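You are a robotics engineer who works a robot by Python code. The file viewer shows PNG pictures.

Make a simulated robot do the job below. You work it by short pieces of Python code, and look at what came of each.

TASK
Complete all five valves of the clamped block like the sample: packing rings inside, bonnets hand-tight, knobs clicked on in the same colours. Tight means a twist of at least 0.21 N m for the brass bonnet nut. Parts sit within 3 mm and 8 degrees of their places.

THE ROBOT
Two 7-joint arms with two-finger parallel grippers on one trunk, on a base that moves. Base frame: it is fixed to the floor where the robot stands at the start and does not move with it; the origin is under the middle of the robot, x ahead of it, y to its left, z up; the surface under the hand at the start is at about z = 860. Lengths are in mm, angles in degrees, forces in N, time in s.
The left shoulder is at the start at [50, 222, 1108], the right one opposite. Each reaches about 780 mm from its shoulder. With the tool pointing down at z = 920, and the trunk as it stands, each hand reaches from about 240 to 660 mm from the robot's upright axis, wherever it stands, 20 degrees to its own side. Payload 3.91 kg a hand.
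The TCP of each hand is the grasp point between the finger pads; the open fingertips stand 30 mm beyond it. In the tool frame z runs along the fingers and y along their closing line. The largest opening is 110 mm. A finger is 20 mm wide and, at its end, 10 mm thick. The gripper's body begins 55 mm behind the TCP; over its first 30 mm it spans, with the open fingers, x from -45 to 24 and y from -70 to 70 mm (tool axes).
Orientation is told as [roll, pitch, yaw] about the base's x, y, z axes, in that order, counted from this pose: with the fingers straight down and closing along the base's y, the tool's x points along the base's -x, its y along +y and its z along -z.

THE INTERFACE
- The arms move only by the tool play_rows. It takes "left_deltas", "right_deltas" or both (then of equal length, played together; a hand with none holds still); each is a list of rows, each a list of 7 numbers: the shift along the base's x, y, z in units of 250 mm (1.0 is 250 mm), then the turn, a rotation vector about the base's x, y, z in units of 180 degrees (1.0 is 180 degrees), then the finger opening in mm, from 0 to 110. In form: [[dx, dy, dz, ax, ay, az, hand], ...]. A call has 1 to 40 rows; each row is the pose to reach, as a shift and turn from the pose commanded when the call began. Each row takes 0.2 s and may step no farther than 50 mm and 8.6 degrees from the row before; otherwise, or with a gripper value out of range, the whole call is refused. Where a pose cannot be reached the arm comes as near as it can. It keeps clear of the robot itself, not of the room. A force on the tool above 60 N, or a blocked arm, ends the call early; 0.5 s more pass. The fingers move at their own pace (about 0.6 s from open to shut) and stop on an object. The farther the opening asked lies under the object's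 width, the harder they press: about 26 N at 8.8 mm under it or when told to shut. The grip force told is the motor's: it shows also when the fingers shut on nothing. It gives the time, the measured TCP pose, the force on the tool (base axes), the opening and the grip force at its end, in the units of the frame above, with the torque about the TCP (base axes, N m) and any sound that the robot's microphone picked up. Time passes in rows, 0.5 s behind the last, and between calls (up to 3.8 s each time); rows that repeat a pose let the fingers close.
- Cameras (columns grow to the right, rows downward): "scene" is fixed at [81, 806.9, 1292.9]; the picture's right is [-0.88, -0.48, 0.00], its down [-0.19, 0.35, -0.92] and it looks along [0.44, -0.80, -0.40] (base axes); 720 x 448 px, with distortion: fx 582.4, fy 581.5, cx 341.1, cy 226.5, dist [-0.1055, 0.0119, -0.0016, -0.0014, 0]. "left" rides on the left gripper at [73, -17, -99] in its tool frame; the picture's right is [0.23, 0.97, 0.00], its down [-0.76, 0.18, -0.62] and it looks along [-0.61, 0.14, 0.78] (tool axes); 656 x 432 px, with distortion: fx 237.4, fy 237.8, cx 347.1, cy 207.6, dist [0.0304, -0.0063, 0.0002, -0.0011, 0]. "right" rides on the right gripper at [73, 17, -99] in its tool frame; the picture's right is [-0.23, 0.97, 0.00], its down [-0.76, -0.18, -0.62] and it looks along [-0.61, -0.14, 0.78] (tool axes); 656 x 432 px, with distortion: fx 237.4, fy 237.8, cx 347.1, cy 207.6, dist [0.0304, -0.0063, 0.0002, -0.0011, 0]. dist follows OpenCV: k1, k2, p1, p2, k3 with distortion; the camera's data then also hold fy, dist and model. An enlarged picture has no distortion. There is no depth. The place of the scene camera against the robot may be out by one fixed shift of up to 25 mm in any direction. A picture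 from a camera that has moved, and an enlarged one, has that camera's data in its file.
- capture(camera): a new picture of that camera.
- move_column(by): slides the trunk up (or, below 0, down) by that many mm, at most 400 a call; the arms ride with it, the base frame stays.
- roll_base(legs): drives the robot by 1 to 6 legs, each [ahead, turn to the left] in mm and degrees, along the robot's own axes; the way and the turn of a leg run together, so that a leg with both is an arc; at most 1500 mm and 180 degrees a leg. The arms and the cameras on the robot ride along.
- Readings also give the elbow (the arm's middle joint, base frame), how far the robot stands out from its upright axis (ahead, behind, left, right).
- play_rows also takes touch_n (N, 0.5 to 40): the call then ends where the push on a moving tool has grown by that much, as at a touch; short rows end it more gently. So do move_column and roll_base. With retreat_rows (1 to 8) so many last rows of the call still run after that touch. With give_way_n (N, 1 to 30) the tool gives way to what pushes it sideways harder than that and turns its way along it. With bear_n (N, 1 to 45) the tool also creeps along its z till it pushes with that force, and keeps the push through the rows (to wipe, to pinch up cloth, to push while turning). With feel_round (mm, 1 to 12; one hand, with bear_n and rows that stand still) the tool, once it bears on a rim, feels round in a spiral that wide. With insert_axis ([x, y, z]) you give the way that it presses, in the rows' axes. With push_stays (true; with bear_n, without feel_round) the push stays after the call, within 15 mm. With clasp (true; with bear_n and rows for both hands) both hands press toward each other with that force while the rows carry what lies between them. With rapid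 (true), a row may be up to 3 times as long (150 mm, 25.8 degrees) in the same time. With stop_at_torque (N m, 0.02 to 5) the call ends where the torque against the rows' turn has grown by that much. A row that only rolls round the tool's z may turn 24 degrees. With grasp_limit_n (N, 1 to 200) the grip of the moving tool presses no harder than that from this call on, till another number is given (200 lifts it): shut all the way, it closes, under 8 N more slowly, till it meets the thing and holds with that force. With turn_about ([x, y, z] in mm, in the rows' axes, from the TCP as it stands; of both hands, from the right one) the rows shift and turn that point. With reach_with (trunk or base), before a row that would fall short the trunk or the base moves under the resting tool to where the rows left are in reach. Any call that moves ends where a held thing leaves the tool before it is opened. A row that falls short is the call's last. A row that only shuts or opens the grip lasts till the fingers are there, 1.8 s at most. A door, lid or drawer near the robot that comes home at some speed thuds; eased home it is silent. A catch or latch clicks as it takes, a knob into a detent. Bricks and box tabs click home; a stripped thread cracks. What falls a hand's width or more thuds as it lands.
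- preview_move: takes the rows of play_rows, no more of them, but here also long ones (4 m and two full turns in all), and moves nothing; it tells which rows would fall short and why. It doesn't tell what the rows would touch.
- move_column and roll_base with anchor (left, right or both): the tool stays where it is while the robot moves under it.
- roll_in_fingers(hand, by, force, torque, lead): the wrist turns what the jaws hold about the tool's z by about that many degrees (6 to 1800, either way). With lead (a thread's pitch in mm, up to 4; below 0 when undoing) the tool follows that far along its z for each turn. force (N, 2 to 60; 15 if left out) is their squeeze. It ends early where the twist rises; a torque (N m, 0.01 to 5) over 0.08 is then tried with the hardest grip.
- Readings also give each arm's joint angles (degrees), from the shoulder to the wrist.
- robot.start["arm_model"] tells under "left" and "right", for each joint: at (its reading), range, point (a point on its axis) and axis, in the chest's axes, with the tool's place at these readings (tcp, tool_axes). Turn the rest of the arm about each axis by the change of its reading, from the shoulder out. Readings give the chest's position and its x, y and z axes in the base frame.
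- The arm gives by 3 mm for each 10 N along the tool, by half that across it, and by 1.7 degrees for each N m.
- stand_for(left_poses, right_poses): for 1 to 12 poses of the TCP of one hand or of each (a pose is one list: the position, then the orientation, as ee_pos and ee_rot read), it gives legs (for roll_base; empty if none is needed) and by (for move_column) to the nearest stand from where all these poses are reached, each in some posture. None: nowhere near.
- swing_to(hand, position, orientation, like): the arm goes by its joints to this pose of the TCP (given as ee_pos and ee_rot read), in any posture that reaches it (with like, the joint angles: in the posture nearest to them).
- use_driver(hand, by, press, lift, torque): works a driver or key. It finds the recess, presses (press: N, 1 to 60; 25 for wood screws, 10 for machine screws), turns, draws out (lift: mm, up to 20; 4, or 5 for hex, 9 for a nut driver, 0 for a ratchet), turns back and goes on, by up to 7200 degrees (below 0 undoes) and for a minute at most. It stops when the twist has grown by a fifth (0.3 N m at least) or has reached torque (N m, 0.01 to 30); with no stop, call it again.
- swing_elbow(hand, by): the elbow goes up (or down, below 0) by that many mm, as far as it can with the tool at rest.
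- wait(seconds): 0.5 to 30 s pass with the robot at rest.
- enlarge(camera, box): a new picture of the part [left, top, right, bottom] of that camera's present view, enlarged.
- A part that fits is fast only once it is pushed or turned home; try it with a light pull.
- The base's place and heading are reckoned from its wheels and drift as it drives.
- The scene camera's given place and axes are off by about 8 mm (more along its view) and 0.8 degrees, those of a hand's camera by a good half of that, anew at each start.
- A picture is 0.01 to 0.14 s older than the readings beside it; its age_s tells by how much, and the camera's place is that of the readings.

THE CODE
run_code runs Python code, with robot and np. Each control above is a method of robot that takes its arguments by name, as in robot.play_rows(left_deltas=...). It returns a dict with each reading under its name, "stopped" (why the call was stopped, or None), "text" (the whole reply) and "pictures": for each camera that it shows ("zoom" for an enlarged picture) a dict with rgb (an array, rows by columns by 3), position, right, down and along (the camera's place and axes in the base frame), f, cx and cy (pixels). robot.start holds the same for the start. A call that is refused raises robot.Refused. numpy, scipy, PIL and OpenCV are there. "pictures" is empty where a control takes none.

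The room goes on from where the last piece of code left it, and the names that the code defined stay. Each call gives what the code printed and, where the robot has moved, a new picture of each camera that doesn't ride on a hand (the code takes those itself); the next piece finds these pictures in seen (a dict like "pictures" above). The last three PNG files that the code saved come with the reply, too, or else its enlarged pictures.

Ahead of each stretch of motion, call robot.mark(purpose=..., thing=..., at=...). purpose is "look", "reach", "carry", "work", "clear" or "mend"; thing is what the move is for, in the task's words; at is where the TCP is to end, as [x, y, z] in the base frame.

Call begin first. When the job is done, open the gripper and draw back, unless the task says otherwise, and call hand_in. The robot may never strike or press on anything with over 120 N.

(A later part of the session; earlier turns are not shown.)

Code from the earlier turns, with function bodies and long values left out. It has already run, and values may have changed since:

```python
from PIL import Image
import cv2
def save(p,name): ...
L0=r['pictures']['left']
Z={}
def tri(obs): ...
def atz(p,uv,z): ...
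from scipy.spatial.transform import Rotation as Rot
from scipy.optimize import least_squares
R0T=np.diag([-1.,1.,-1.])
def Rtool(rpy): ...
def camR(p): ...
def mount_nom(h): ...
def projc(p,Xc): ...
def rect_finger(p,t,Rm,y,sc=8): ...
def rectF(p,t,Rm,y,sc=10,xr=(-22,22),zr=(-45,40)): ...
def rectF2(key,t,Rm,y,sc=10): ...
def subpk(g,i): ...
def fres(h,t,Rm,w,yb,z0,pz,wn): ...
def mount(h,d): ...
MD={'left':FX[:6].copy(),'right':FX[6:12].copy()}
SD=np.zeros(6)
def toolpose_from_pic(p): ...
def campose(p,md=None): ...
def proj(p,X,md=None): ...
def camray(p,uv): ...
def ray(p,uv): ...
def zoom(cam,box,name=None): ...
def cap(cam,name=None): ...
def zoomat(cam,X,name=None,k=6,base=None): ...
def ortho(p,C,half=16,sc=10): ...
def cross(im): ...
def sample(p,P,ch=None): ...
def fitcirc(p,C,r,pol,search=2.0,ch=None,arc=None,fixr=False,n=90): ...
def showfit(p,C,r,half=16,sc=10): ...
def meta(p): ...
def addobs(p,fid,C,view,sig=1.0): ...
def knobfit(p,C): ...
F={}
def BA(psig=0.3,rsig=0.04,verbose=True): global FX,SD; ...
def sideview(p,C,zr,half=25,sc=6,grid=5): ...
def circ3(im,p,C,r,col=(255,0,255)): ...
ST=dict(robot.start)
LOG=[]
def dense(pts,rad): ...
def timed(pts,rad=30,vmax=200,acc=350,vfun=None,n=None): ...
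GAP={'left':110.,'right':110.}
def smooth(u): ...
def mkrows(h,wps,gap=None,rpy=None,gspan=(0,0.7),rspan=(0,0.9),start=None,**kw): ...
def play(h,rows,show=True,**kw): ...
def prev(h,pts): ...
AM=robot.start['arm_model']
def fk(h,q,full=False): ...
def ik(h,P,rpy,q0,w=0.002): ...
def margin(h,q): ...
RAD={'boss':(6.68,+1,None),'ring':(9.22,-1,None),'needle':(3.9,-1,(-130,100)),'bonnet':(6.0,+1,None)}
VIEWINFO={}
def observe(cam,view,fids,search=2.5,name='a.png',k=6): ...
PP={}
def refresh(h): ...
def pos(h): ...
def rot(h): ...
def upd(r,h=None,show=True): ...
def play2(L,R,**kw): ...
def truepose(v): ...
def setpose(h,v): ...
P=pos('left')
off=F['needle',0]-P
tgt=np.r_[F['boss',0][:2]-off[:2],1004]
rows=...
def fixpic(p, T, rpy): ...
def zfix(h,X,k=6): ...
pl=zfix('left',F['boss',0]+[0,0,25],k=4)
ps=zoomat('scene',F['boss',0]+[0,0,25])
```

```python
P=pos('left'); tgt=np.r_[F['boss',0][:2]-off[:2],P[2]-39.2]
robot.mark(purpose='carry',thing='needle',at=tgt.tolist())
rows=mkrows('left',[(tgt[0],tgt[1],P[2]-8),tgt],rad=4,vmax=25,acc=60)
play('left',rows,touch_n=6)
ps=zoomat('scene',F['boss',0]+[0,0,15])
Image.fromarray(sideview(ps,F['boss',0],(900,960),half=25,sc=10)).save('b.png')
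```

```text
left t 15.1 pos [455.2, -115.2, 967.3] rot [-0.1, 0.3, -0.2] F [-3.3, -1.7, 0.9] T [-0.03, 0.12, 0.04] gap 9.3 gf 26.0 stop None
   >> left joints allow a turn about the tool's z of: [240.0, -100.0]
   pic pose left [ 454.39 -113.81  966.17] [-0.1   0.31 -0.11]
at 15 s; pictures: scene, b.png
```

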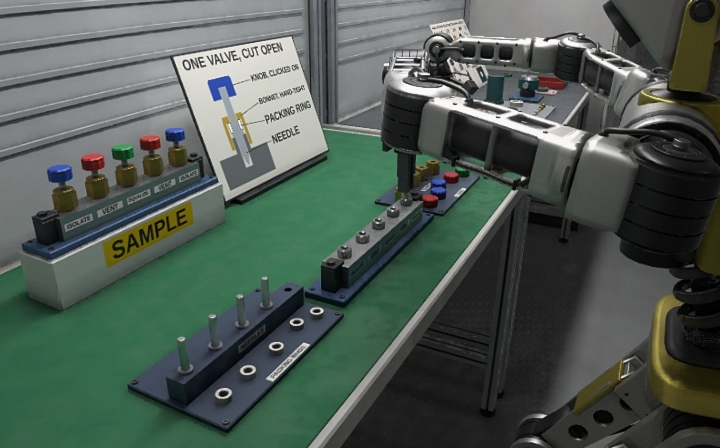

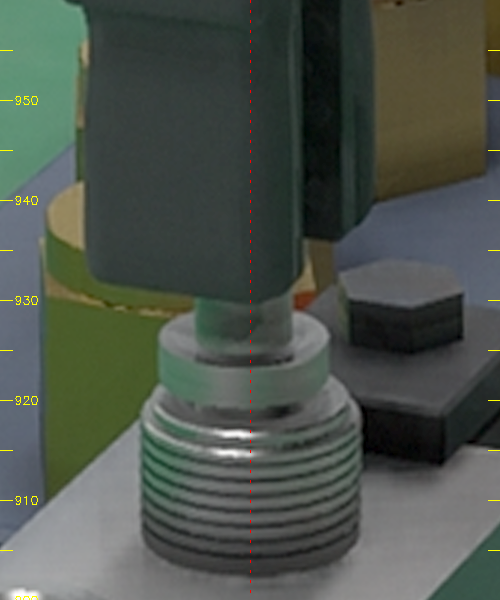

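```python
for l in LOG: print(l['time_s'],l['left_ee_pos'],l['left_ee_rot'],l['chest position'],l['left_joint angles'],l['right_ee_pos'],l['trunk travel left (down, up)'])
print(LOG[-1]['text'])
observe('left','left4',[('boss',i) for i in range(1,4)]+[('bonnet',0),('knob',0)])
BA(psig=0.7,rsig=0.08,verbose=False); print(truepose('left4'))
```

```text
5.2 [484.3, 236.5, 1029.8] [0.0, 0.2, -0.1] [0.2, -0.3, 1107.6] [102.2, 45.0, -86.6, 88.3, 98.5, -102.3, 44.3] [387.0, -114.6, 1161.0] [-350.0, 132.0]
8.5 [483.6, 236.2, 940.3] [0.0, 0.2, -0.1] [0.8, -0.3, 1108.9] [92.7, 46.9, -89.8, 92.0, 92.0, -92.2, 45.0] [513.0, -425.3, 965.7] [-350.0, 132.0]
9.1 [483.7, 236.2, 940.2] [0.0, 0.2, -0.1] [0.8, -0.3, 1108.9] [92.7, 46.9, -89.8, 92.0, 92.0, -92.2, 45.0] [513.1, -425.1, 966.0] [-350.0, 132.0]
12.6 [452.8, -116.1, 1002.9] [0.0, 0.2, -0.1] [-0.1, 1.1, 1108.5] [100.4, -11.2, -87.5, 57.2, 98.5, -96.0, 69.0] [513.2, -425.0, 966.1] [-350.0, 132.0]
15.1 [455.2, -115.2, 967.3] [-0.1, 0.3, -0.2] [-0.4, 0.9, 1108.5] [96.3, -10.5, -89.3, 58.8, 95.9, -92.8, 69.4] [512.9, -425.2, 966.1] [-350.0, 132.0]
time_s: 15.1
left_ee_pos: [455.2, -115.2, 967.3]
left_ee_rot: [-0.1, 0.3, -0.2]
left_wrist_force: [-3.3, -1.7, 0.9]
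left_torque: [-0.03, 0.12, 0.04]
left_finger_gap: 9.3
left_gripper_force: 26.0
left_joint angles: [96.3, -10.5, -89.3, 58.8, 95.9, -92.8, 69.4]
left_elbow: [336.5, 150.9, 1138.6]
right_ee_pos: [512.9, -425.2, 966.1]
right_ee_rot: [-0.1, 0.0, -0.1]
right_wrist_force: [0.7, -0.2, 0.0]
right_torque: [-0.01, 0.04, 0.03]
right_finger_gap: 50.1
right_gripper_force: 0.1
right_joint angles: [103.7, 56.2, -103.3, 67.9, -82.4, 91.2, -168.9]
right_elbow: [228.0, -457.7, 1143.5]
left joints allow a turn about the tool's z of: [240.0, -100.0]
trunk travel left (down, up): [-350.0, 132.0]
robot x, y, heading: [3.5, 3.3, -0.0]
stands out: [559.0, 293.0, 293.0, 522.0]
chest position: [-0.4, 0.9, 1108.5]
chest axes: [[1.0, 0.0, 0.0003], [0.0, 1.0, 0.0001], [-0.0003, -0.0001, 1.0]]
('boss', 1) [-0.19  0.51  0.  ] 6.65 0.012
('boss', 2) [-0.24  0.65  0.  ] 6.64 0.02
('boss', 3) [-0.38  0.82  0.  ] 6.66 0.012
('bonnet', 0) [0.08 0.41 0.  ] 5.69 0.026
('knob', 0) [0.16 0.02 0.  ] 14.49 0
(array([ 454.55, -114.08,  966.  ]), array([-0.11,  0.31, -0.19]))
at 15 s; pictures: a.png
```

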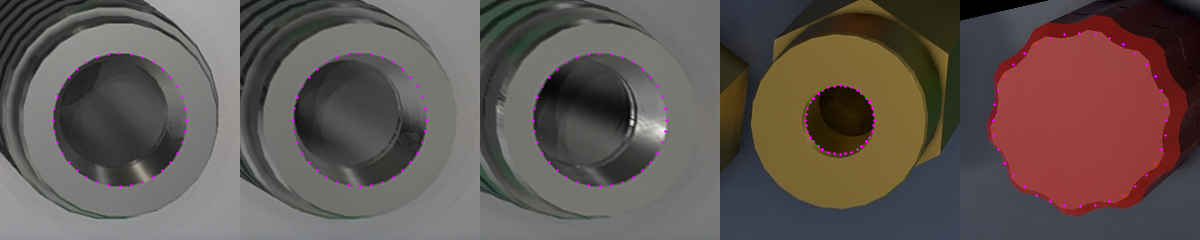

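```python
CMD={'left':np.array([455.39,-114.79,965.5]),'right':None}
robot.mark(purpose='carry',thing='needle',at=[454,-114.3,963.5])
d=np.array([-0.7,-0.3,-3.0])
play('left',[list(d*u/250)+[0,0,0,2.0] for u in (0.4,0.75,1,1,1)],touch_n=5); CMD['left']+=d
ps=zoomat('scene',F['boss',0]+[0,0,15])
Image.fromarray(sideview(ps,F['boss',0],(900,960),half=25,sc=10)).save('b.png')
```

```text
left t 16.3 pos [454.9, -115.1, 964.9] rot [-0.1, 0.2, -0.1] F [-2.8, -1.5, 2.2] T [-0.06, 0.09, -0.01] gap 9.3 gf 26.1 stop None
   >> left_mean force: [-1.32, -0.95, 1.92] | right_mean force: [-0.3, 0.08, 0.23] | left joints allow a turn about the tool's z of: [240.0, -100.0]
   pic pose left [ 454.97 -113.9   964.43] [-0.09  0.27 -0.12]
at 16 s; pictures: scene, b.png
```

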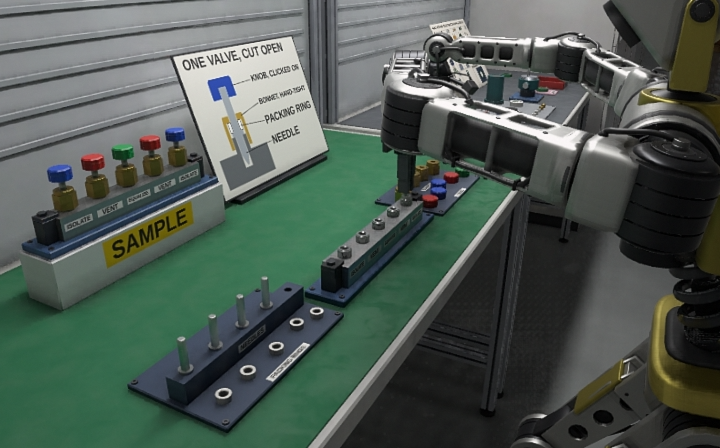

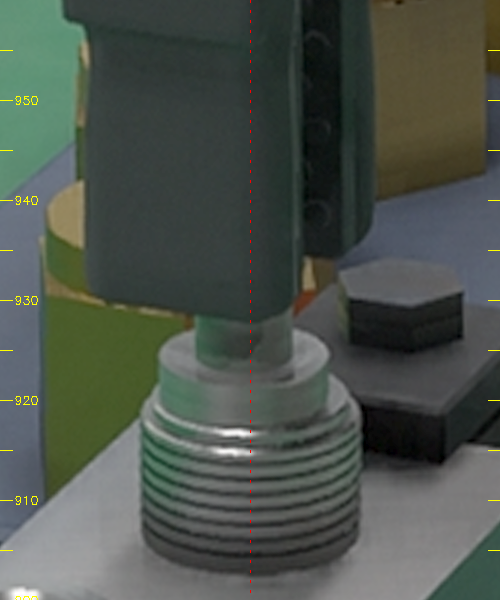

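```python
EST={'left':np.array([454.1,-114.4,962.3]),'right':np.array([513.3,-423.6,964.6])}
def rowsto(h,wps,pre=None,hold=0,**kw):
    g0=GAP[h]; rows=[]
    if pre:  # opening first, in place
        rows=[[0,0,0,0,0,0,float(pre[0])]]*pre[1]; GAP[h]=pre[0]
    rows=rows+mkrows(h,wps,start=EST[h],**kw); GAP[h]=g0
    return rows+[rows[-1]]*hold
def play(h,rows,show=True,**kw):
    r=robot.play_rows(**{h+'_deltas':rows},**kw); GAP[h]=rows[-1][6]; upd(r,h,show)
    if r['stopped'] is None and 'bear_n' not in kw: EST[h]=EST[h]+250*np.array(rows[-1][:3])
    else: print('   (aim reset)'); EST[h]=meas(h)
    return r
EEB={'left':np.array([-0.1,0.8,-0.4]),'right':np.array([0.,1.4,-1.3])}
def meas(h): return 0.5*(PP[h][0]+np.array(ST[h+'_ee_pos'])+EEB[h])
NV=[10]
def locate(h,fids,name=None,search=3.0,verbose=True):
    """hand pose from the picture of known parts (map fixed)"""
    T0,e0,b=refresh(h); T0m=meas(h); R0=Rot.from_euler('xyz',0.5*(e0+np.array(ST[h+'_ee_rot'])),degrees=True).as_matrix()@R0T
    ob=[]; ims=[]; NV[0]+=1; view=h+str(NV[0])
    VIEWINFO[view]=dict(ee=np.array(ST[h+'_ee_pos']),pic=toolpose_from_pic(b))
    for f in fids:
        uv=proj(b,F[f]); rad=(20 if f[0] in('knob','bonnet') else 12)
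        if not(18<uv[0]<638 and 18<uv[1]<414): continue
        p=zoomat(h,F[f],base=b,k=6 if f[0]!='knob' else 5)
        if f[0]=='knob': C,r,e=knobfit(p,F[f]); ok=abs(r-14.5)<0.15; e=0
        elif f[0]=='bonnet':
            C,r,e=fitcirc(p,F[f],6.0,+1,search=search); ok=e<0.07 and abs(r-6)<0.2
        else:
            r0,pol,arc=RAD[f[0]]; C,r,e=fitcirc(p,F[f],r0,pol,search=search,arc=arc,fixr=(arc is not None)); ok=e<0.07 and abs(r-r0)<0.2
        ims.append(showfit(p,C,r,half=rad,sc=120/rad))
        if ok:
            o,R=campose(p); d=(C-o)@R; sg={'needle':2,'knob':2,'stem':2}.get(f[0],1); ob.append((f,d/d[2],sg))
        elif verbose: print('   skip',f,round(r,2),round(e,3))
    t,Rm=mount(h,MD[h])
    def res(x):
        Rt=Rot.from_rotvec(np.radians(x[3:])).as_matrix()@R0; c=x[:3]+Rt@t; R=Rt@Rm; r=[]
        for f,d0,sg in ob:
            d=(F[f]-c)@R; r+=list((d[:2]/d[2]-d0[:2])*d[2]/(0.08*sg))
        return np.r_[r,(x[:3]-T0m)/0.6,x[3:]/0.07]
    s=least_squares(res,np.r_[T0m,0,0,0],loss='soft_l1'); Rt=Rot.from_rotvec(np.radians(s.x[3:])).as_matrix()@R0
    e=Rot.from_matrix(Rt@R0T).as_euler('xyz',degrees=True); PP[h]=(s.x[:3].copy(),e,b)
    if verbose: print('   located',h,s.x[:3],e,'n',len(ob),'maxres',np.abs(s.fun[:2*len(ob)]).max().round(1) if ob else None,'| minus aim',s.x[:3]-EST[h],'| minus meas',s.x[:3]-T0m)
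    if name and ims:
        while len(ims)%5 and len(ims)>5: ims.append(np.zeros_like(ims[0]))
        Image.fromarray(np.vstack([np.hstack(ims[i:i+5]) for i in range(0,len(ims),5)])).save(name)
    return s.x[:3].copy()
def to_needle(i):
    P=EST['left']; g=np.r_[F['needle',i][:2]+[0.1,0],940]
    robot.mark(purpose='clear',thing='needle',at=[P[0],P[1],1015])
    rows=rowsto('left',[(P[0],P[1],1035),(g[0],g[1],1035),g],pre=(26,1),rad=[(35,50),(60,50)],vfun=lambda X,s,L:90 if L-s<35 else 999)
    robot.mark(purpose='reach',thing='needle',at=g.tolist())
    play('left',rows)
    T=locate('left',[('ring',j) for j in range(5)]+[('needle',j) for j in range(i,min(5,i+2))])
    print('needle rel',F['needle',i]-T)
to_needle(1)
save(PP['left'][2],'a.png')
```

```text
left t 21.0 pos [485.2, 286.3, 939.6] rot [0.1, 0.0, 0.2] F [0.5, 0.3, 0.2] T [0.04, 0.01, -0.01] gap 26.1 gf 0.0 stop None
   >> left joints allow a turn about the tool's z of: [210.0, -130.0]
   pic pose left [484.42 286.98 938.56] [ 0.05 -0.04  0.15]
   located left [484.01 287.17 939.43] [ 0.08 -0.02  0.17] n 7 maxres 0.5 | minus aim [ 0.66 -1.02 -0.57] | minus meas [-0.75  0.14  0.55]
needle rel [-0.76  1.02  1.07]
at 21 s; pictures: scene, a.png
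```

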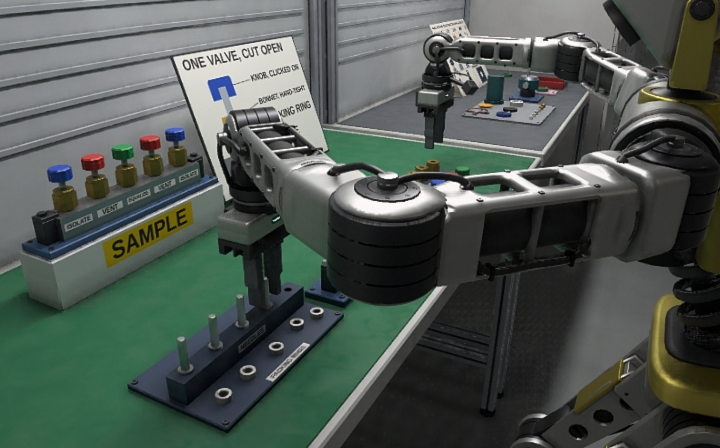

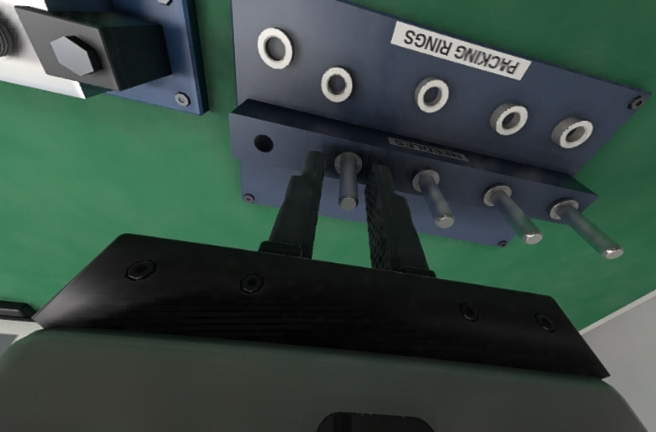

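```python
def grip(h,corr,gmid,gend,**kw):
    c=list(np.array(corr,float)/250)
    return play(h,[c+[0,0,0,float(gmid)],c+[0,0,0,float(gend)]],**kw)
def grip_needle(i):
    global off
    d=F['needle',i]-pos('left')
    robot.mark(purpose='reach',thing='needle',at=[F['needle',i][0],F['needle',i][1],940])
    grip('left',[0,d[1],0],16,2.0)
    T=locate('left',[('ring',j) for j in range(5)]+[('needle',j) for j in range(i+1,min(5,i+3))])
    off=F['needle',i]-T; print('needle rel',off); off[1]=0
def carry_needle(i):
    P=EST['left']; tgt=np.r_[F['boss',i][:2]-off[:2],999]
    robot.mark(purpose='carry',thing='needle',at=[tgt[0],tgt[1],964])
    play('left',rowsto('left',[(P[0],P[1],1022),(tgt[0],tgt[1],1022),tgt],rad=[(42,50),(50,20)],vfun=lambda X,s,L:70 if s<35 else 999))
    T=locate('left',[('boss',j) for j in range(i+1,5)]+([('bonnet',0),('knob',0)] if i<2 else [('ring',0),('ring',1),('ring',2)]))
    err=T[:2]+off[:2]-F['boss',i][:2]; print('needle minus boss',err)
    pl=zfix('left',F['boss',i]+[0,0,25],k=4); ps=zoomat('scene',F['boss',i]+[0,0,25])
    Image.fromarray(np.hstack([sideview(ps,F['boss',i],(905,975),half=20,sc=10),sideview(pl,F['boss',i],(905,975),half=20,sc=10)])).save('b.png')
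    return err
grip_needle(1)
assert 8<ST['left_finger_gap']<11
err=carry_needle(1)
```

```text
left t 22.0 pos [484.2, 289.2, 940.5] rot [0.0, 0.0, 0.2] F [0.3, -0.1, -0.7] T [0.01, 0.0, 0.0] gap 9.1 gf 26.3 stop None
   >> left joints allow a turn about the tool's z of: [210.0, -130.0]
   pic pose left [485.05 288.49 940.13] [-0.06 -0.12  0.15]
   located left [484.02 288.6  939.39] [ 0.   -0.05  0.15] n 7 maxres 1.1 | minus aim [ 0.67 -0.61 -0.61] | minus meas [-0.56 -0.65 -0.73]
needle rel [-0.77 -0.41  1.11]
left t 25.6 pos [453.7, -55.3, 999.2] rot [0.0, -0.1, 0.2] F [0.2, -1.2, 0.6] T [-0.01, 0.01, 0.0] gap 9.1 gf 25.7 stop None
   >> left joints allow a turn about the tool's z of: [240.0, -100.0]
   pic pose left [453.1  -55.06 997.08] [ 0.13 -0.03  0.17]
   skip ('bonnet', 0) 5.61 0.023
   skip ('knob', 0) 14.32 0
   located left [453.17 -54.81 998.34] [ 0.08 -0.06  0.21] n 3 maxres 0.3 | minus aim [-0.57 -0.45 -0.66] | minus meas [-0.18 -0.02  0.4 ]
needle minus boss [-0.57 -0.45]
at 26 s; pictures: scene, b.png
```

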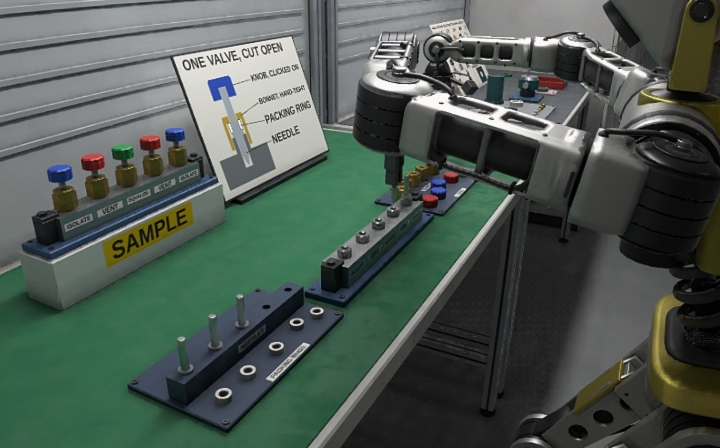

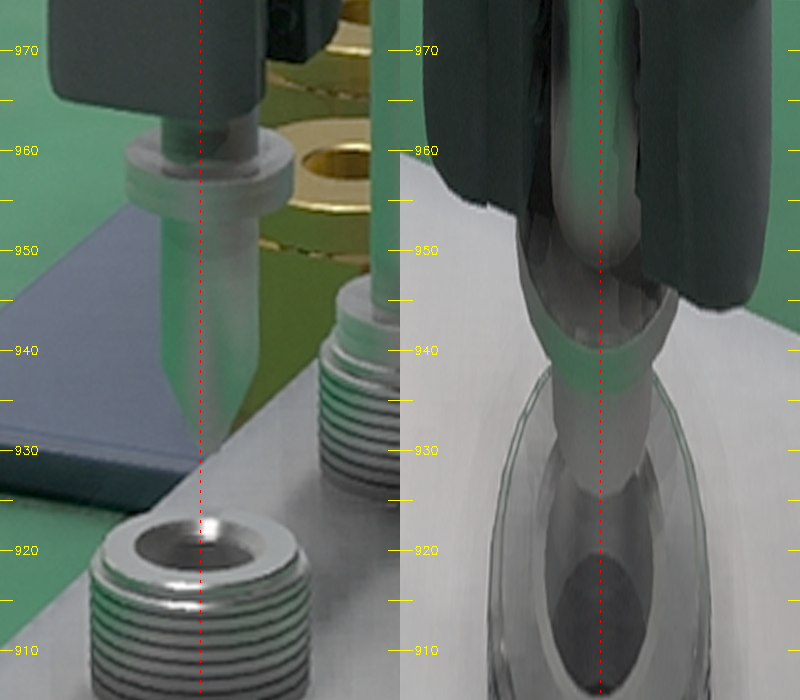

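```python
def seat_needle(i,err,k=0.6,extra=2.2):
    T=pos('left'); dz=(T[2]+off[2]-44.4)-F['boss',i][2]
    P=EST['left']; tgt=P+np.r_[-k*np.array(err),-dz-extra]
    robot.mark(purpose='carry',thing='needle',at=tgt.tolist())
    play('left',rowsto('left',[(tgt[0],tgt[1],P[2]-7),tgt],rad=4,vmax=25,acc=60,vfun=lambda X,s,L:10 if L-s<4 else 99),touch_n=6)
    T=locate('left',[('boss',j) for j in range(i+1,5)]+[('ring',0),('ring',1)])
    print('collar above boss',T[2]+off[2]-44.4-F['boss',i][2])
    ps=zoomat('scene',F['boss',i]+[0,0,15])
    Image.fromarray(sideview(ps,F['boss',i],(900,960),half=25,sc=8)).save('b.png')
seat_needle(1,err)
```

```text
left t 28.0 pos [454.9, -53.0, 963.4] rot [0.0, -0.1, 0.2] F [-0.9, -0.2, 4.3] T [0.04, 0.05, 0.01] gap 9.1 gf 25.7 stop None
   >> left joints allow a turn about the tool's z of: [240.0, -100.0]
   pic pose left [454.62 -53.97 963.82] [-0.04 -0.1   0.15]
   located left [454.   -53.88 963.31] [ 0.01 -0.09  0.17] n 3 maxres 0.4 | minus aim [-0.09  0.21  1.04] | minus meas [-0.72 -0.79 -0.09]
collar above boss -0.5052140478693445
at 28 s; pictures: scene, b.png
```

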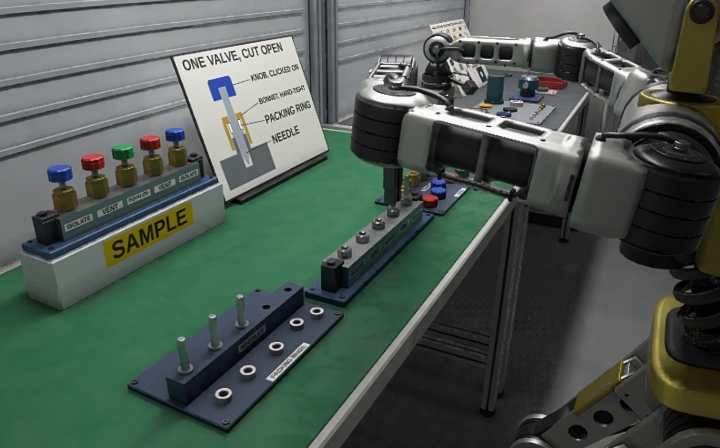

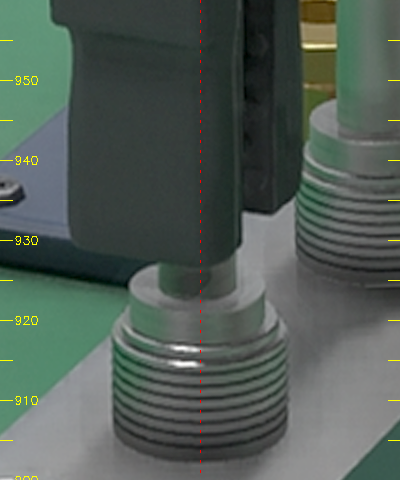

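```python
to_needle(2)
assert np.abs((F['needle',2]-pos('left'))[:2]).max()<3
grip_needle(2)
assert 8<ST['left_finger_gap']<11
err=carry_needle(2)
```

```text
left t 33.1 pos [483.8, 337.4, 942.2] rot [0.0, -0.1, 0.2] F [0.8, 0.2, -0.6] T [0.0, 0.0, -0.01] gap 26.0 gf 0.1 stop None
   >> left joints allow a turn about the tool's z of: [200.0, -140.0]
   pic pose left [484.38 338.63 941.01] [ 0.08 -0.07  0.16]
   located left [484.93 338.71 941.02] [ 0.04 -0.1   0.17] n 7 maxres 1.0 | minus aim [ 1.47 -1.49  1.02] | minus meas [ 0.9   0.3  -0.39]
needle rel [-1.57  1.49 -0.52]
left t 33.9 pos [485.4, 340.7, 941.3] rot [0.0, -0.1, 0.2] F [0.9, -0.6, 2.1] T [-0.02, 0.03, 0.02] gap 9.3 gf 25.7 stop None
   >> left joints allow a turn about the tool's z of: [200.0, -140.0]
   pic pose left [485.36 341.6  939.72] [ 0.02 -0.09  0.29]
   located left [485.08 340.23 940.57] [ 0.01 -0.08  0.19] n 6 maxres 0.5 | minus aim [ 1.61 -1.46  0.57] | minus meas [-0.26 -1.32  0.26]
needle rel [-1.71 -0.03 -0.07]
left t 37.5 pos [454.9, 5.4, 998.4] rot [0.0, -0.1, 0.2] F [0.8, 0.9, -1.1] T [-0.01, -0.05, 0.02] gap 9.3 gf 25.8 stop None
   >> left joints allow a turn about the tool's z of: [240.0, -100.0]
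   pic pose left [454.7    4.64 998.99] [ 0.04 -0.14  0.13]
   located left [454.4    5.26 998.56] [ 0.02 -0.09  0.22] n 4 maxres 0.6 | minus aim [-0.32 -0.34 -0.44] | minus meas [-0.34 -0.16  0.07]
needle minus boss [-0.32 -0.34]
at 38 s; pictures: scene, b.png
```

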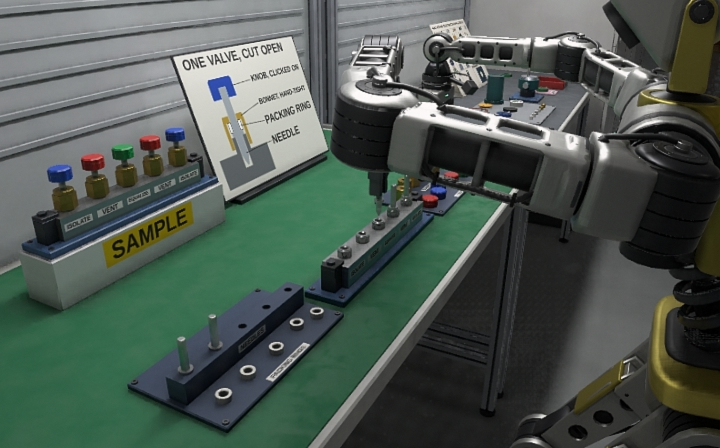

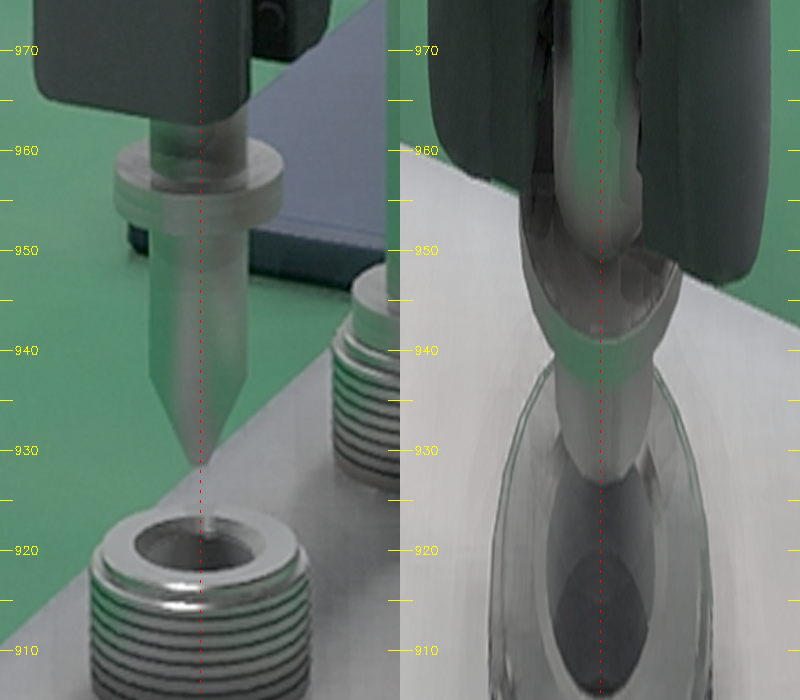

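```python
seat_needle(2,(0.5,-0.35),extra=1.8)
```

```text
left t 39.9 pos [455.3, 5.8, 964.8] rot [0.0, -0.1, 0.2] F [-0.1, 1.2, 2.0] T [0.02, -0.02, 0.01] gap 9.3 gf 26.1 stop None
   >> left joints allow a turn about the tool's z of: [240.0, -100.0]
   pic pose left [454.51   5.59 964.68] [ 0.1  -0.03  0.17]
   located left [454.46   5.61 964.44] [ 0.06 -0.06  0.19] n 4 maxres 0.2 | minus aim [ 0.04 -0.2   0.8 ] | minus meas [-0.39 -0.49 -0.1 ]
collar above boss -0.5676543899722901
at 40 s; pictures: scene, b.png
```

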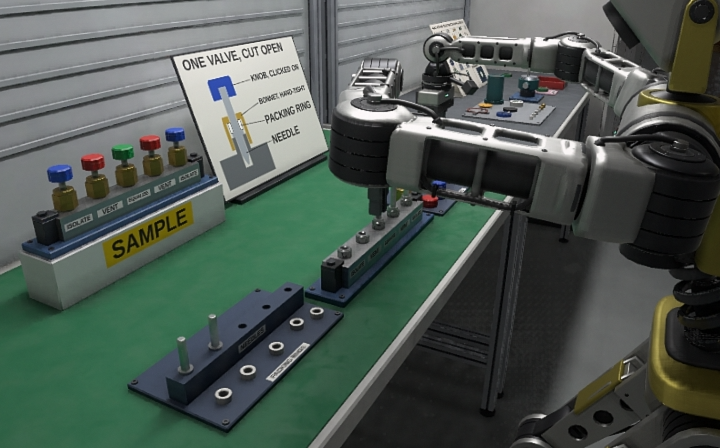

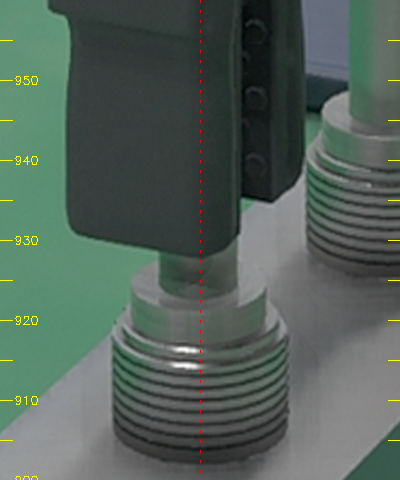

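```python
def to_needle(i,bias=(-1.3,1.5,-0.6)):
    P=EST['left']; g=np.r_[F['needle',i][:2],940]+bias
    robot.mark(purpose='reach',thing='needle',at=g.tolist())
    play('left',rowsto('left',[(P[0],P[1],1035),(g[0],g[1],1035),g],pre=(26,1),rad=[(35,50),(60,50)],vfun=lambda X,s,L:90 if L-s<35 else 999))
    T=locate('left',[('ring',j) for j in range(5)]+[('needle',j) for j in range(i,min(5,i+2))])
    print('needle rel',F['needle',i]-T)
to_needle(3)
assert np.abs((F['needle',3]-pos('left'))[:2]).max()<3
grip_needle(3)
assert 8<ST['left_finger_gap']<11
err=carry_needle(3)
```

```text
left t 44.6 pos [483.0, 393.3, 939.0] rot [0.0, -0.1, 0.2] F [0.0, 0.0, 0.6] T [0.02, 0.01, -0.01] gap 26.1 gf 0.1 stop None
   >> left joints allow a turn about the tool's z of: [190.0, -150.0]
   pic pose left [483.28 393.52 939.54] [ 0.05 -0.02  0.18]
   located left [483.29 393.09 939.11] [ 0.   -0.07  0.15] n 6 maxres 1.1 | minus aim [ 1.22 -0.55 -0.29] | minus meas [ 0.2  -0.72  0.04]
needle rel [ 0.08 -0.95  1.38]
left t 46.0 pos [483.5, 391.8, 940.1] rot [0.0, -0.1, 0.2] F [-0.1, 0.1, -0.5] T [0.02, 0.03, -0.02] gap 9.4 gf 26.3 stop None
   >> left joints allow a turn about the tool's z of: [190.0, -150.0]
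   pic pose left [483.41 393.2  939.05] [ 0.07 -0.1   0.22]
   located left [482.84 391.74 938.99] [-0.   -0.1   0.15] n 5 maxres 0.7 | minus aim [ 0.77 -0.95 -0.41] | minus meas [-0.56 -1.16 -0.38]
needle rel [0.53 0.4  1.5 ]
left t 49.1 pos [459.9, 145.5, 1020.9] rot [0.1, -0.1, 0.2] F [0.1, -0.1, 0.3] T [0.06, 0.02, -0.03] gap 0.0 gf 20.5 stop stopped in row 14 (left hand): the held thing left the tool; the commanded pose is now the measured one
   >> left joints allow a turn about the tool's z of: [230.0, -110.0] | stopped in row 14 (left hand): the held thing left the tool; the commanded pose is now the measured one
   pic pose left [ 461.08  144.65 1020.02] [ 0.08 -0.08  0.16]
   (aim reset)
   skip ('boss', 4) 6.19 0.074
   located left [ 460.17  145.42 1020.38] [ 0.1  -0.08  0.15] n 3 maxres 0.3 | minus aim [-0.28 -0.05  0.12] | minus meas [-0.33 -0.07  0.17]
needle minus boss [ 7.59 79.9 ]
at 49 s; pictures: scene, b.png
```

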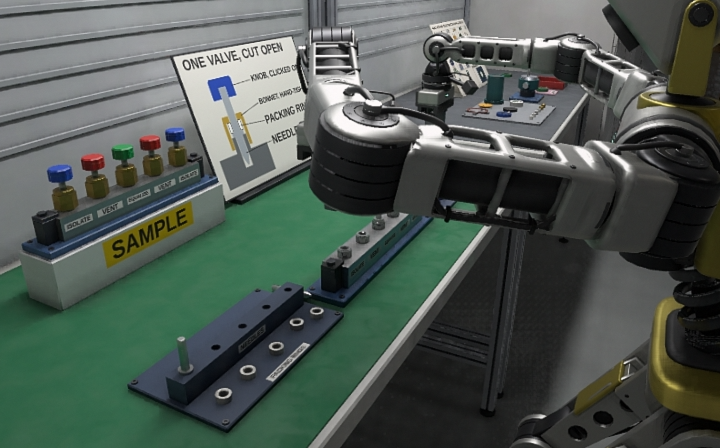

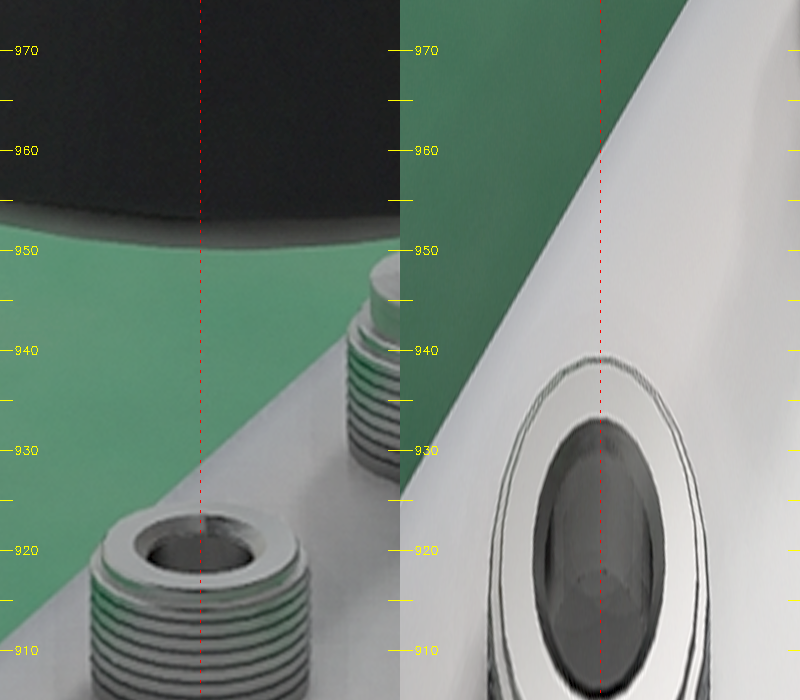

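```python
print(LOG[-1]['text'])
save(PP['left'][2],'a.png')
ps=zoom('scene',[250,255,370,330],'b.png')
pl=zfix('left',np.array([470,195,865]),k=3); save(pl,'c.png')
```

```text
time_s: 49.1
left_ee_pos: [459.9, 145.5, 1020.9]
left_ee_rot: [0.1, -0.1, 0.2]
left_wrist_force: [0.1, -0.1, 0.3]
left_torque: [0.06, 0.02, -0.03]
left_finger_gap: 0.0
left_gripper_force: 20.5
left_joint angles: [100.7, 35.3, -84.5, 93.3, 99.5, -101.1, 59.5]
left_elbow: [298.3, 378.3, 1153.8]
right_ee_pos: [514.0, -424.5, 965.7]
right_ee_rot: [-0.1, 0.0, -0.1]
right_wrist_force: [0.1, -0.5, -1.1]
right_torque: [0.02, 0.05, 0.0]
right_finger_gap: 50.1
right_gripper_force: 0.0
right_joint angles: [104.9, 56.0, -104.2, 67.6, -81.8, 91.5, -169.0]
right_elbow: [227.5, -457.4, 1144.0]
left joints allow a turn about the tool's z of: [230.0, -110.0]
trunk travel left (down, up): [-347.0, 136.0]
robot x, y, heading: [3.5, 3.4, -0.0]
stands out: [559.0, 293.0, 441.0, 522.0]
chest position: [-0.5, -0.2, 1103.8]
chest axes: [[1.0, 0.0, 0.0001], [0.0, 1.0, 0.0006], [-0.0001, -0.0006, 1.0]]
stopped in row 14 (left hand): the held thing left the tool; the commanded pose is now the measured one
at 49 s; pictures: a.png, b.png, c.png
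```

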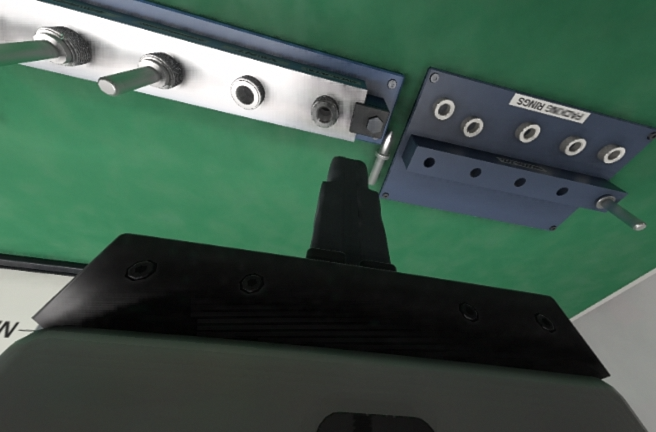

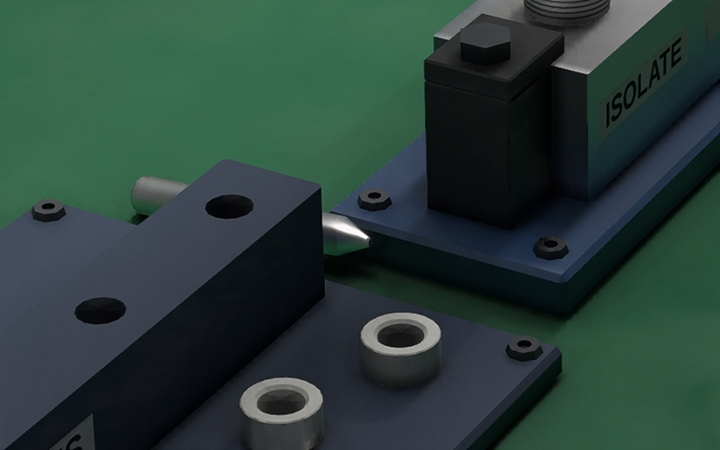

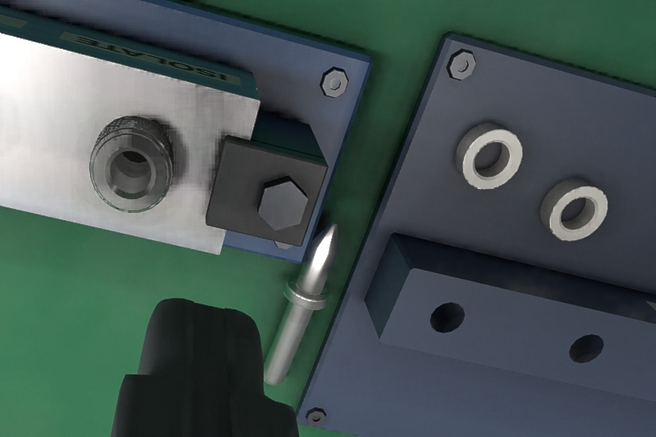

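```python
def gridortho(p,C,half,sc,step=10):
    im=ortho(p,C,half,sc); im=(255*(im/255.)**0.7).astype(np.uint8).copy()
    for y in np.arange(np.ceil((C[1]-half)/step)*step,C[1]+half,step):
        u=int(round((y-C[1]+half)*sc)); cv2.line(im,(u,0),(u,10),(255,255,0),1); cv2.putText(im,str(int(y)),(u-12,22),cv2.FONT_HERSHEY_SIMPLEX,0.4,(255,255,0),1)
        for x in np.arange(np.ceil((C[0]-half)/step)*step,C[0]+half,step):
            v=int(round((x-C[0]+half)*sc)); cv2.circle(im,(u,v),1,(255,255,0),-1)
    for x in np.arange(np.ceil((C[0]-half)/step)*step,C[0]+half,step):
        v=int(round((x-C[0]+half)*sc)); cv2.putText(im,str(int(x)),(2,v+4),cv2.FONT_HERSHEY_SIMPLEX,0.4,(255,255,0),1)
    return im
pl=zfix('left',np.array([505,192,865]),k=4.5); save(pl,'b.png')
Image.fromarray(gridortho(pl,np.array([505,195,866.]),50,9)).save('a.png')
ps=zoomat('scene',np.array([505,192,865]),'c.png')
```

```text
at 49 s; pictures: b.png, a.png, c.png
```

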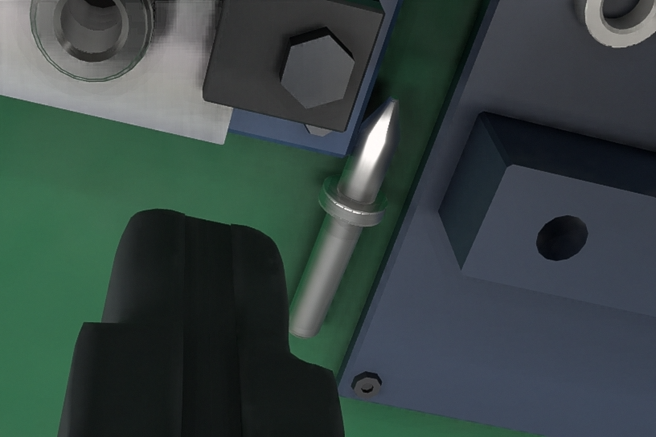

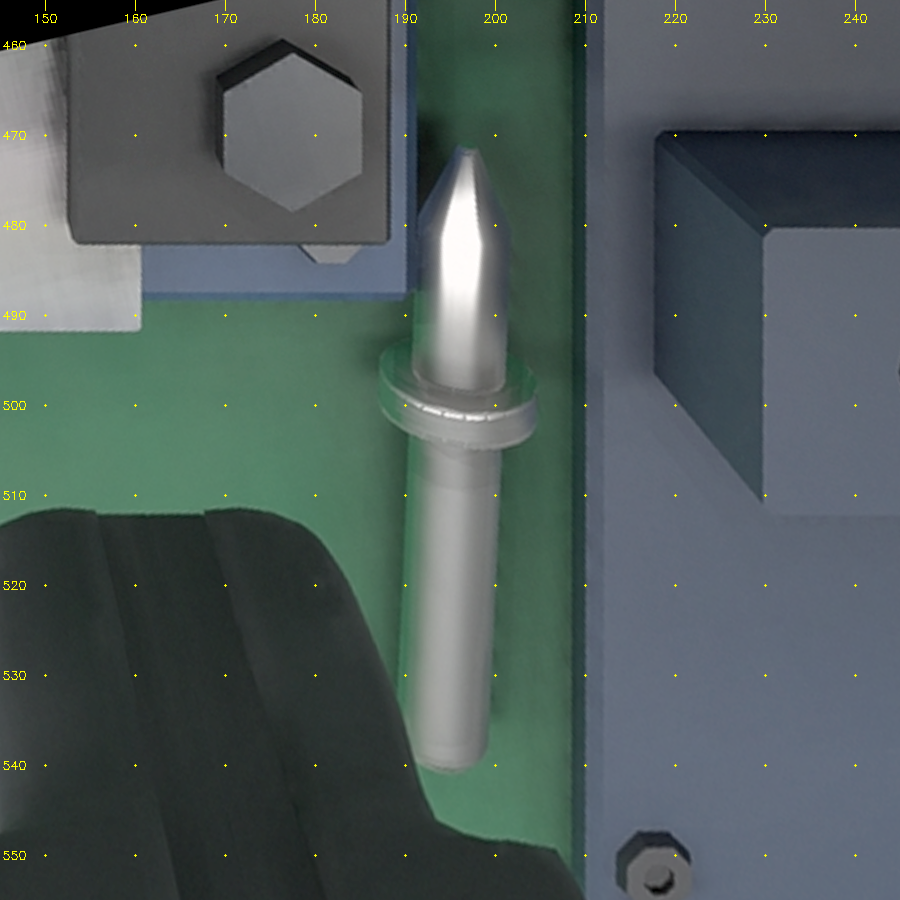

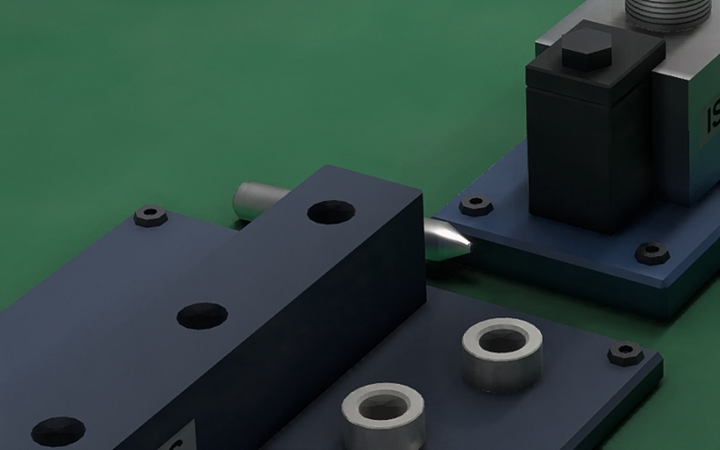

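```python
ps=Z['c.png']
print('tip',tri([(pl,(394,101)),(ps,(471,246))]))
print('end',tri([(pl,(303,329)),(ps,(243,201))]))
print('tray screw',tri([(pl,(368,385)),(ps,(151,212))]))
print('plate corner top', atz(pl,(345,153),870), 'plate edge',atz(pl,(394,10),870))
print('tray edge', [atz(pl,uv,865.4) for uv in [(338,393),(420,192),(496,5)]])
L0['cam']='left'
print('table edge',[atz(L0,uv,860.4) for uv in [(300,38),(450,80),(600,118)]])
# finger profile on the plane x=+9.7 of the tool
pf=zoom('left',[290,140,410,250]); t,Rm=mount('left',MD['left']); sc=12
ys=np.arange(-25,25,1/sc); zs=np.arange(-20,40,1/sc); Y,Zz=np.meshgrid(ys,zs); P=np.stack([np.full_like(Y,9.7),Y,Zz],-1)
uv=projc(pf,(P-t)@Rm).astype(np.float32); im=cv2.remap(np.asarray(pf['rgb']),uv[...,0],uv[...,1],cv2.INTER_CUBIC); im=(255*(im/255.)**0.5).astype(np.uint8).copy()
for y in (-15,-10,0,10,15): cv2.line(im,(int((y+25)*sc),0),(int((y+25)*sc),im.shape[0]),(255,0,0),1)
for z in (0,20,25,30): cv2.line(im,(0,int((z+20)*sc)),(im.shape[1],int((z+20)*sc)),(255,0,0),1)
Image.fromarray(im).save('a.png')
CH=np.array([0.3,-0.3,1108.])
def Rz(a): return Rot.from_euler('z',a,degrees=True).as_matrix()
def Ry(a): return Rot.from_euler('y',a,degrees=True).as_matrix()
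def rpy_of(Rt): return Rot.from_matrix(Rt@R0T).as_euler('xyz',degrees=True)
def ikR(h,P,Rd,q0,w=0.02):
    rg=np.array(AM[h]['range']); q0=np.clip(q0,rg[:,0]+0.1,rg[:,1]-0.1)
    def f(q):
        p,R=fk(h,q); return np.r_[p-P,200*Rot.from_matrix(R@Rd.T).as_rotvec(),w*(q-q0)]
    s=least_squares(f,q0,bounds=(rg[:,0],rg[:,1]),max_nfev=60); return s.x,np.linalg.norm(s.fun[:6])
from scipy.spatial.transform import Slerp
def track(h,keys,q):
    out=[]
    for (Pa,Ra),(Pb,Rb) in zip(keys[:-1],keys[1:]):
        sl=Slerp([0,1],Rot.from_matrix([Ra,Rb]))
        for u in np.linspace(0,1,9)[1:]:
            q,e=ikR(h,Pa+(Pb-Pa)*u,sl(u).as_matrix(),q)
        out.append((np.round(q),round(e,1),np.round(fk(h,q,True)[2][3])))
    return out
qc=np.array(ST['left_joint angles']); Pc=pos('left')
for flip in (0,180):
  for al in (0,15,25):
    Rp=Rz(-14)@Ry(al)@Rz(-flip)@R0T; G=np.array([519,187,867.]); Pp=G-Rp[:,2]*24
    for az in (-20,-40):
        Rf=Rz(az)@Ry(al-95)@Rz(-flip)@R0T; Gf=np.array([453,65.5,945.]); Pf=Gf-Rf[:,2]*24
        keys=[(Pc,R0T),(Pc,Rz(-flip/2)@R0T),(Pp+[0,0,60],Rp),(Pp,Rp),(Pp+[0,0,100],Rp),(Pf+[0,0,50],Rf),(Pf,Rf)]
        o=track('left',keys,qc); print(flip,al,az,'pick',o[2][:2],'final',o[5])
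```

```text
tip (array([470.46, 196.03, 870.08]), [0.3, 0.3])
end (array([538.8 , 195.23, 864.09]), [0.3, 0.3])
tray screw (array([550.42, 217.44, 868.67]), [0.3, 0.3])
plate corner top [485.51 189.1  870.  ] plate edge [451.4  189.17 870.  ]
tray edge [array([556.88, 211.06, 865.4 ]), array([492.84, 211.72, 865.4 ]), array([446.33, 212.13, 865.4 ])]
table edge [array([320.57, 125.01, 860.4 ]), array([320.52, 368.5 , 860.4 ]), array([318.21, 654.96, 860.4 ])]
0 0 -20 pick (array([ 87.,  36., -91.,  81.,  88., -87.,  32.]), np.float64(0.0)) final (array([ 54.,  46., -96., 130., -48., -69., 100.]), np.float64(0.0), array([227., 422., 975.]))
0 0 -40 pick (array([ 87.,  36., -91.,  81.,  88., -87.,  32.]), np.float64(0.0)) final (array([ 17.,  49., -48., 126., -46., -17.,  89.]), np.float64(0.0), array([123., 438., 915.]))
0 15 -20 pick (array([  87.,   25.,  -92.,   61.,   95., -100.,   22.]), np.float64(0.0)) final (array([ 63.,  47., -95., 136., -21., -71.,  90.]), np.float64(0.0), array([ 244.,  425., 1007.]))
0 15 -40 pick (array([  87.,   25.,  -92.,   61.,   95., -100.,   22.]), np.float64(0.0)) final (array([ 42.,  58., -68., 132.,  -8., -31.,  70.]), np.float64(0.0), array([173., 464., 985.]))
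0 25 -20 pick (array([  87.,   15.,  -94.,   42.,   97., -109.,   14.]), np.float64(0.0)) final (array([  80.,   45., -103.,  138.,   -1.,  -73.,   92.]), np.float64(0.0), array([ 270.,  419., 1065.]))
0 25 -40 pick (array([  87.,   15.,  -94.,   42.,   97., -109.,   14.]), np.float64(0.0)) final (array([ 66.,  59., -85., 134.,   9., -38.,  68.]), np.float64(0.0), array([ 206.,  467., 1040.]))
180 0 -20 pick (array([  84.,   36.,  -87.,   81.,   86.,  -90., -148.]), np.float64(0.0)) final (array([ 50.,  46., -92., 130., -49., -67., -82.]), np.float64(0.0), array([218., 422., 965.]))
180 0 -40 pick (array([  84.,   36.,  -87.,   81.,   86.,  -90., -148.]), np.float64(0.0)) final (array([  13.,   47.,  -44.,  126.,  -39.,  -15., -100.]), np.float64(0.0), array([113., 430., 904.]))
180 15 -20 pick (array([  85.,   24.,  -87.,   61.,   91., -102., -157.]), np.float64(0.0)) final (array([ 58.,  47., -89., 136., -21., -70., -94.]), np.float64(0.0), array([234., 425., 991.]))
180 15 -40 pick (array([  85.,   24.,  -87.,   61.,   91., -102., -157.]), np.float64(0.0)) final (array([  37.,   57.,  -62.,  132.,   -4.,  -31., -116.]), np.float64(0.0), array([166., 461., 972.]))
180 25 -20 pick (array([  86.,   15.,  -93.,   42.,   96., -109., -166.]), np.float64(0.0)) final (array([  80.,   45., -103.,  138.,   -1.,  -73.,  -87.]), np.float64(0.0), array([ 270.,  419., 1065.]))
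180 25 -40 pick (array([  86.,   15.,  -93.,   42.,   96., -109., -166.]), np.float64(0.0)) final (array([  66.,   59.,  -85.,  134.,    9.,  -38., -112.]), np.float64(0.0), array([ 206.,  467., 1040.]))
at 49 s; pictures: a.png
```

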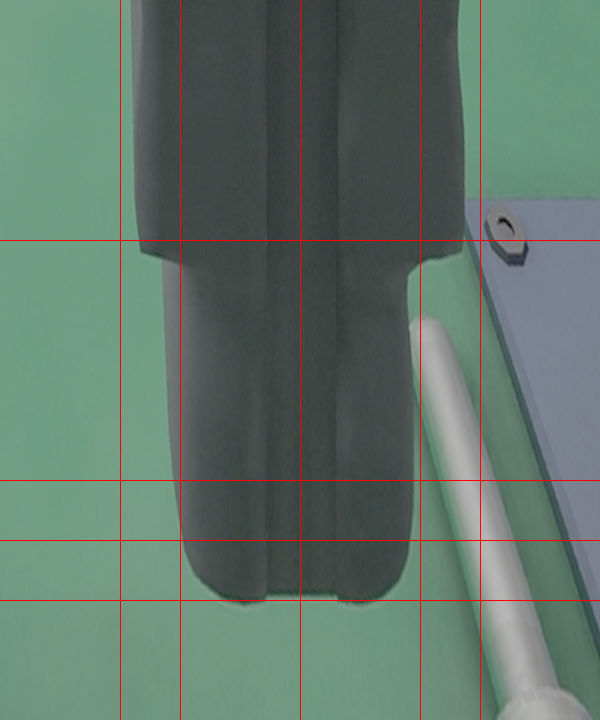

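```python
ESTR={'left':Rtool([0.09,-0.08,0.17]),'right':Rtool([-0.12,0.05,-0.14])}
EST['left']=pos('left')
def absrows(h,poses,gaps):
    rows=[]; prevv=np.zeros(3)
    for (P,R),g in zip(poses,gaps):
        v=Rot.from_matrix(R@ESTR[h].T).as_rotvec(); a=np.linalg.norm(v)
        if a>1e-6:
            v2=v*(a-2*np.pi)/a
            if np.linalg.norm(v2-prevv)<np.linalg.norm(v-prevv): v=v2
        prevv=v; rows.append(list((P-EST[h])/250)+list(v/np.pi)+[float(g)])
    return rows
def checkrows(rows):
    A=np.array([[0]*6]+[r[:6] for r in rows],float); d=np.linalg.norm(np.diff(A[:,:3],axis=0),axis=1)*250
    Rr=Rot.from_rotvec(A[:,3:]*np.pi); a=np.degrees((Rr[1:]*Rr[:-1].inv()).magnitude()); return len(rows),d.max().round(1),a.max().round(1)
_play=play
def play(h,rows,show=True,**kw):
    r=_play(h,rows,show,**kw)
    if r['stopped'] is None: ESTR[h]=Rot.from_rotvec(np.array(rows[-1][3:6])*np.pi).as_matrix()@ESTR[h]
    else: ESTR[h]=Rtool(ST[h+'_ee_rot'])
    return r
def trap(u,a=0.15):
    u=np.clip(u,0,1); v=1/(1-a)
    return np.where(u<a,v*u*u/(2*a),np.where(u>1-a,1-v*(1-u)**2/(2*a),v*(u-a/2)))
PSI,AL=-13.,8.
Rp=Rz(PSI)@Ry(AL)@Rz(-180)@R0T
tipc=np.array([516,195,884.]); Ppre=tipc-30*Rp[:,2]
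N=28; u=np.arange(1,N+1)/N; P0_=EST['left']; poses=[]
D=dense([P0_,np.array([Ppre[0],Ppre[1],1005]),Ppre],[(60,60)]); s=np.r_[0,np.cumsum(np.linalg.norm(np.diff(D,axis=0),axis=1))]
for ui in u:
    w=float(trap(ui/0.95,0.1)); si=s[-1]*float(smooth(ui**1.3))
    poses.append((np.array([np.interp(si,s,D[:,j]) for j in range(3)]),Rz(PSI*w)@Ry(AL*float(smooth((ui-0.4)/0.55)))@Rz(-180*w)@R0T))
rows=absrows('left',poses,22*smooth(u/0.5)); print(checkrows(rows))
for (P,R) in poses[::3]: print(P,rpy_of(R))
print(robot.preview_move(left_deltas=rows)['text'])
```

```text
(28, np.float64(9.1), np.float64(8.1))
[ 460.23  145.47 1020.36] [ 0.    0.   -1.52]
[ 462.26  147.12 1019.84] [  0.     0.   -21.53]
[ 468.59  152.26 1018.22] [  0.     0.   -45.71]
[ 479.87  161.42 1015.09] [  0.    0.  -69.9]
[ 494.96  173.67 1007.44] [ -0.3    0.01 -94.08]
[509.82 185.74 991.  ] [  -1.73   -0.64 -118.26]
[518.38 192.69 966.27] [  -2.99   -2.77 -142.38]
[520.07 194.06 940.86] [  -2.62   -5.71 -166.51]
[520.07 194.06 921.5 ] [ -0.49  -7.74 170.91]
[520.07 194.06 913.71] [  0.  -8. 167.]
every row is in reach
at 49 s; pictures: scene
```

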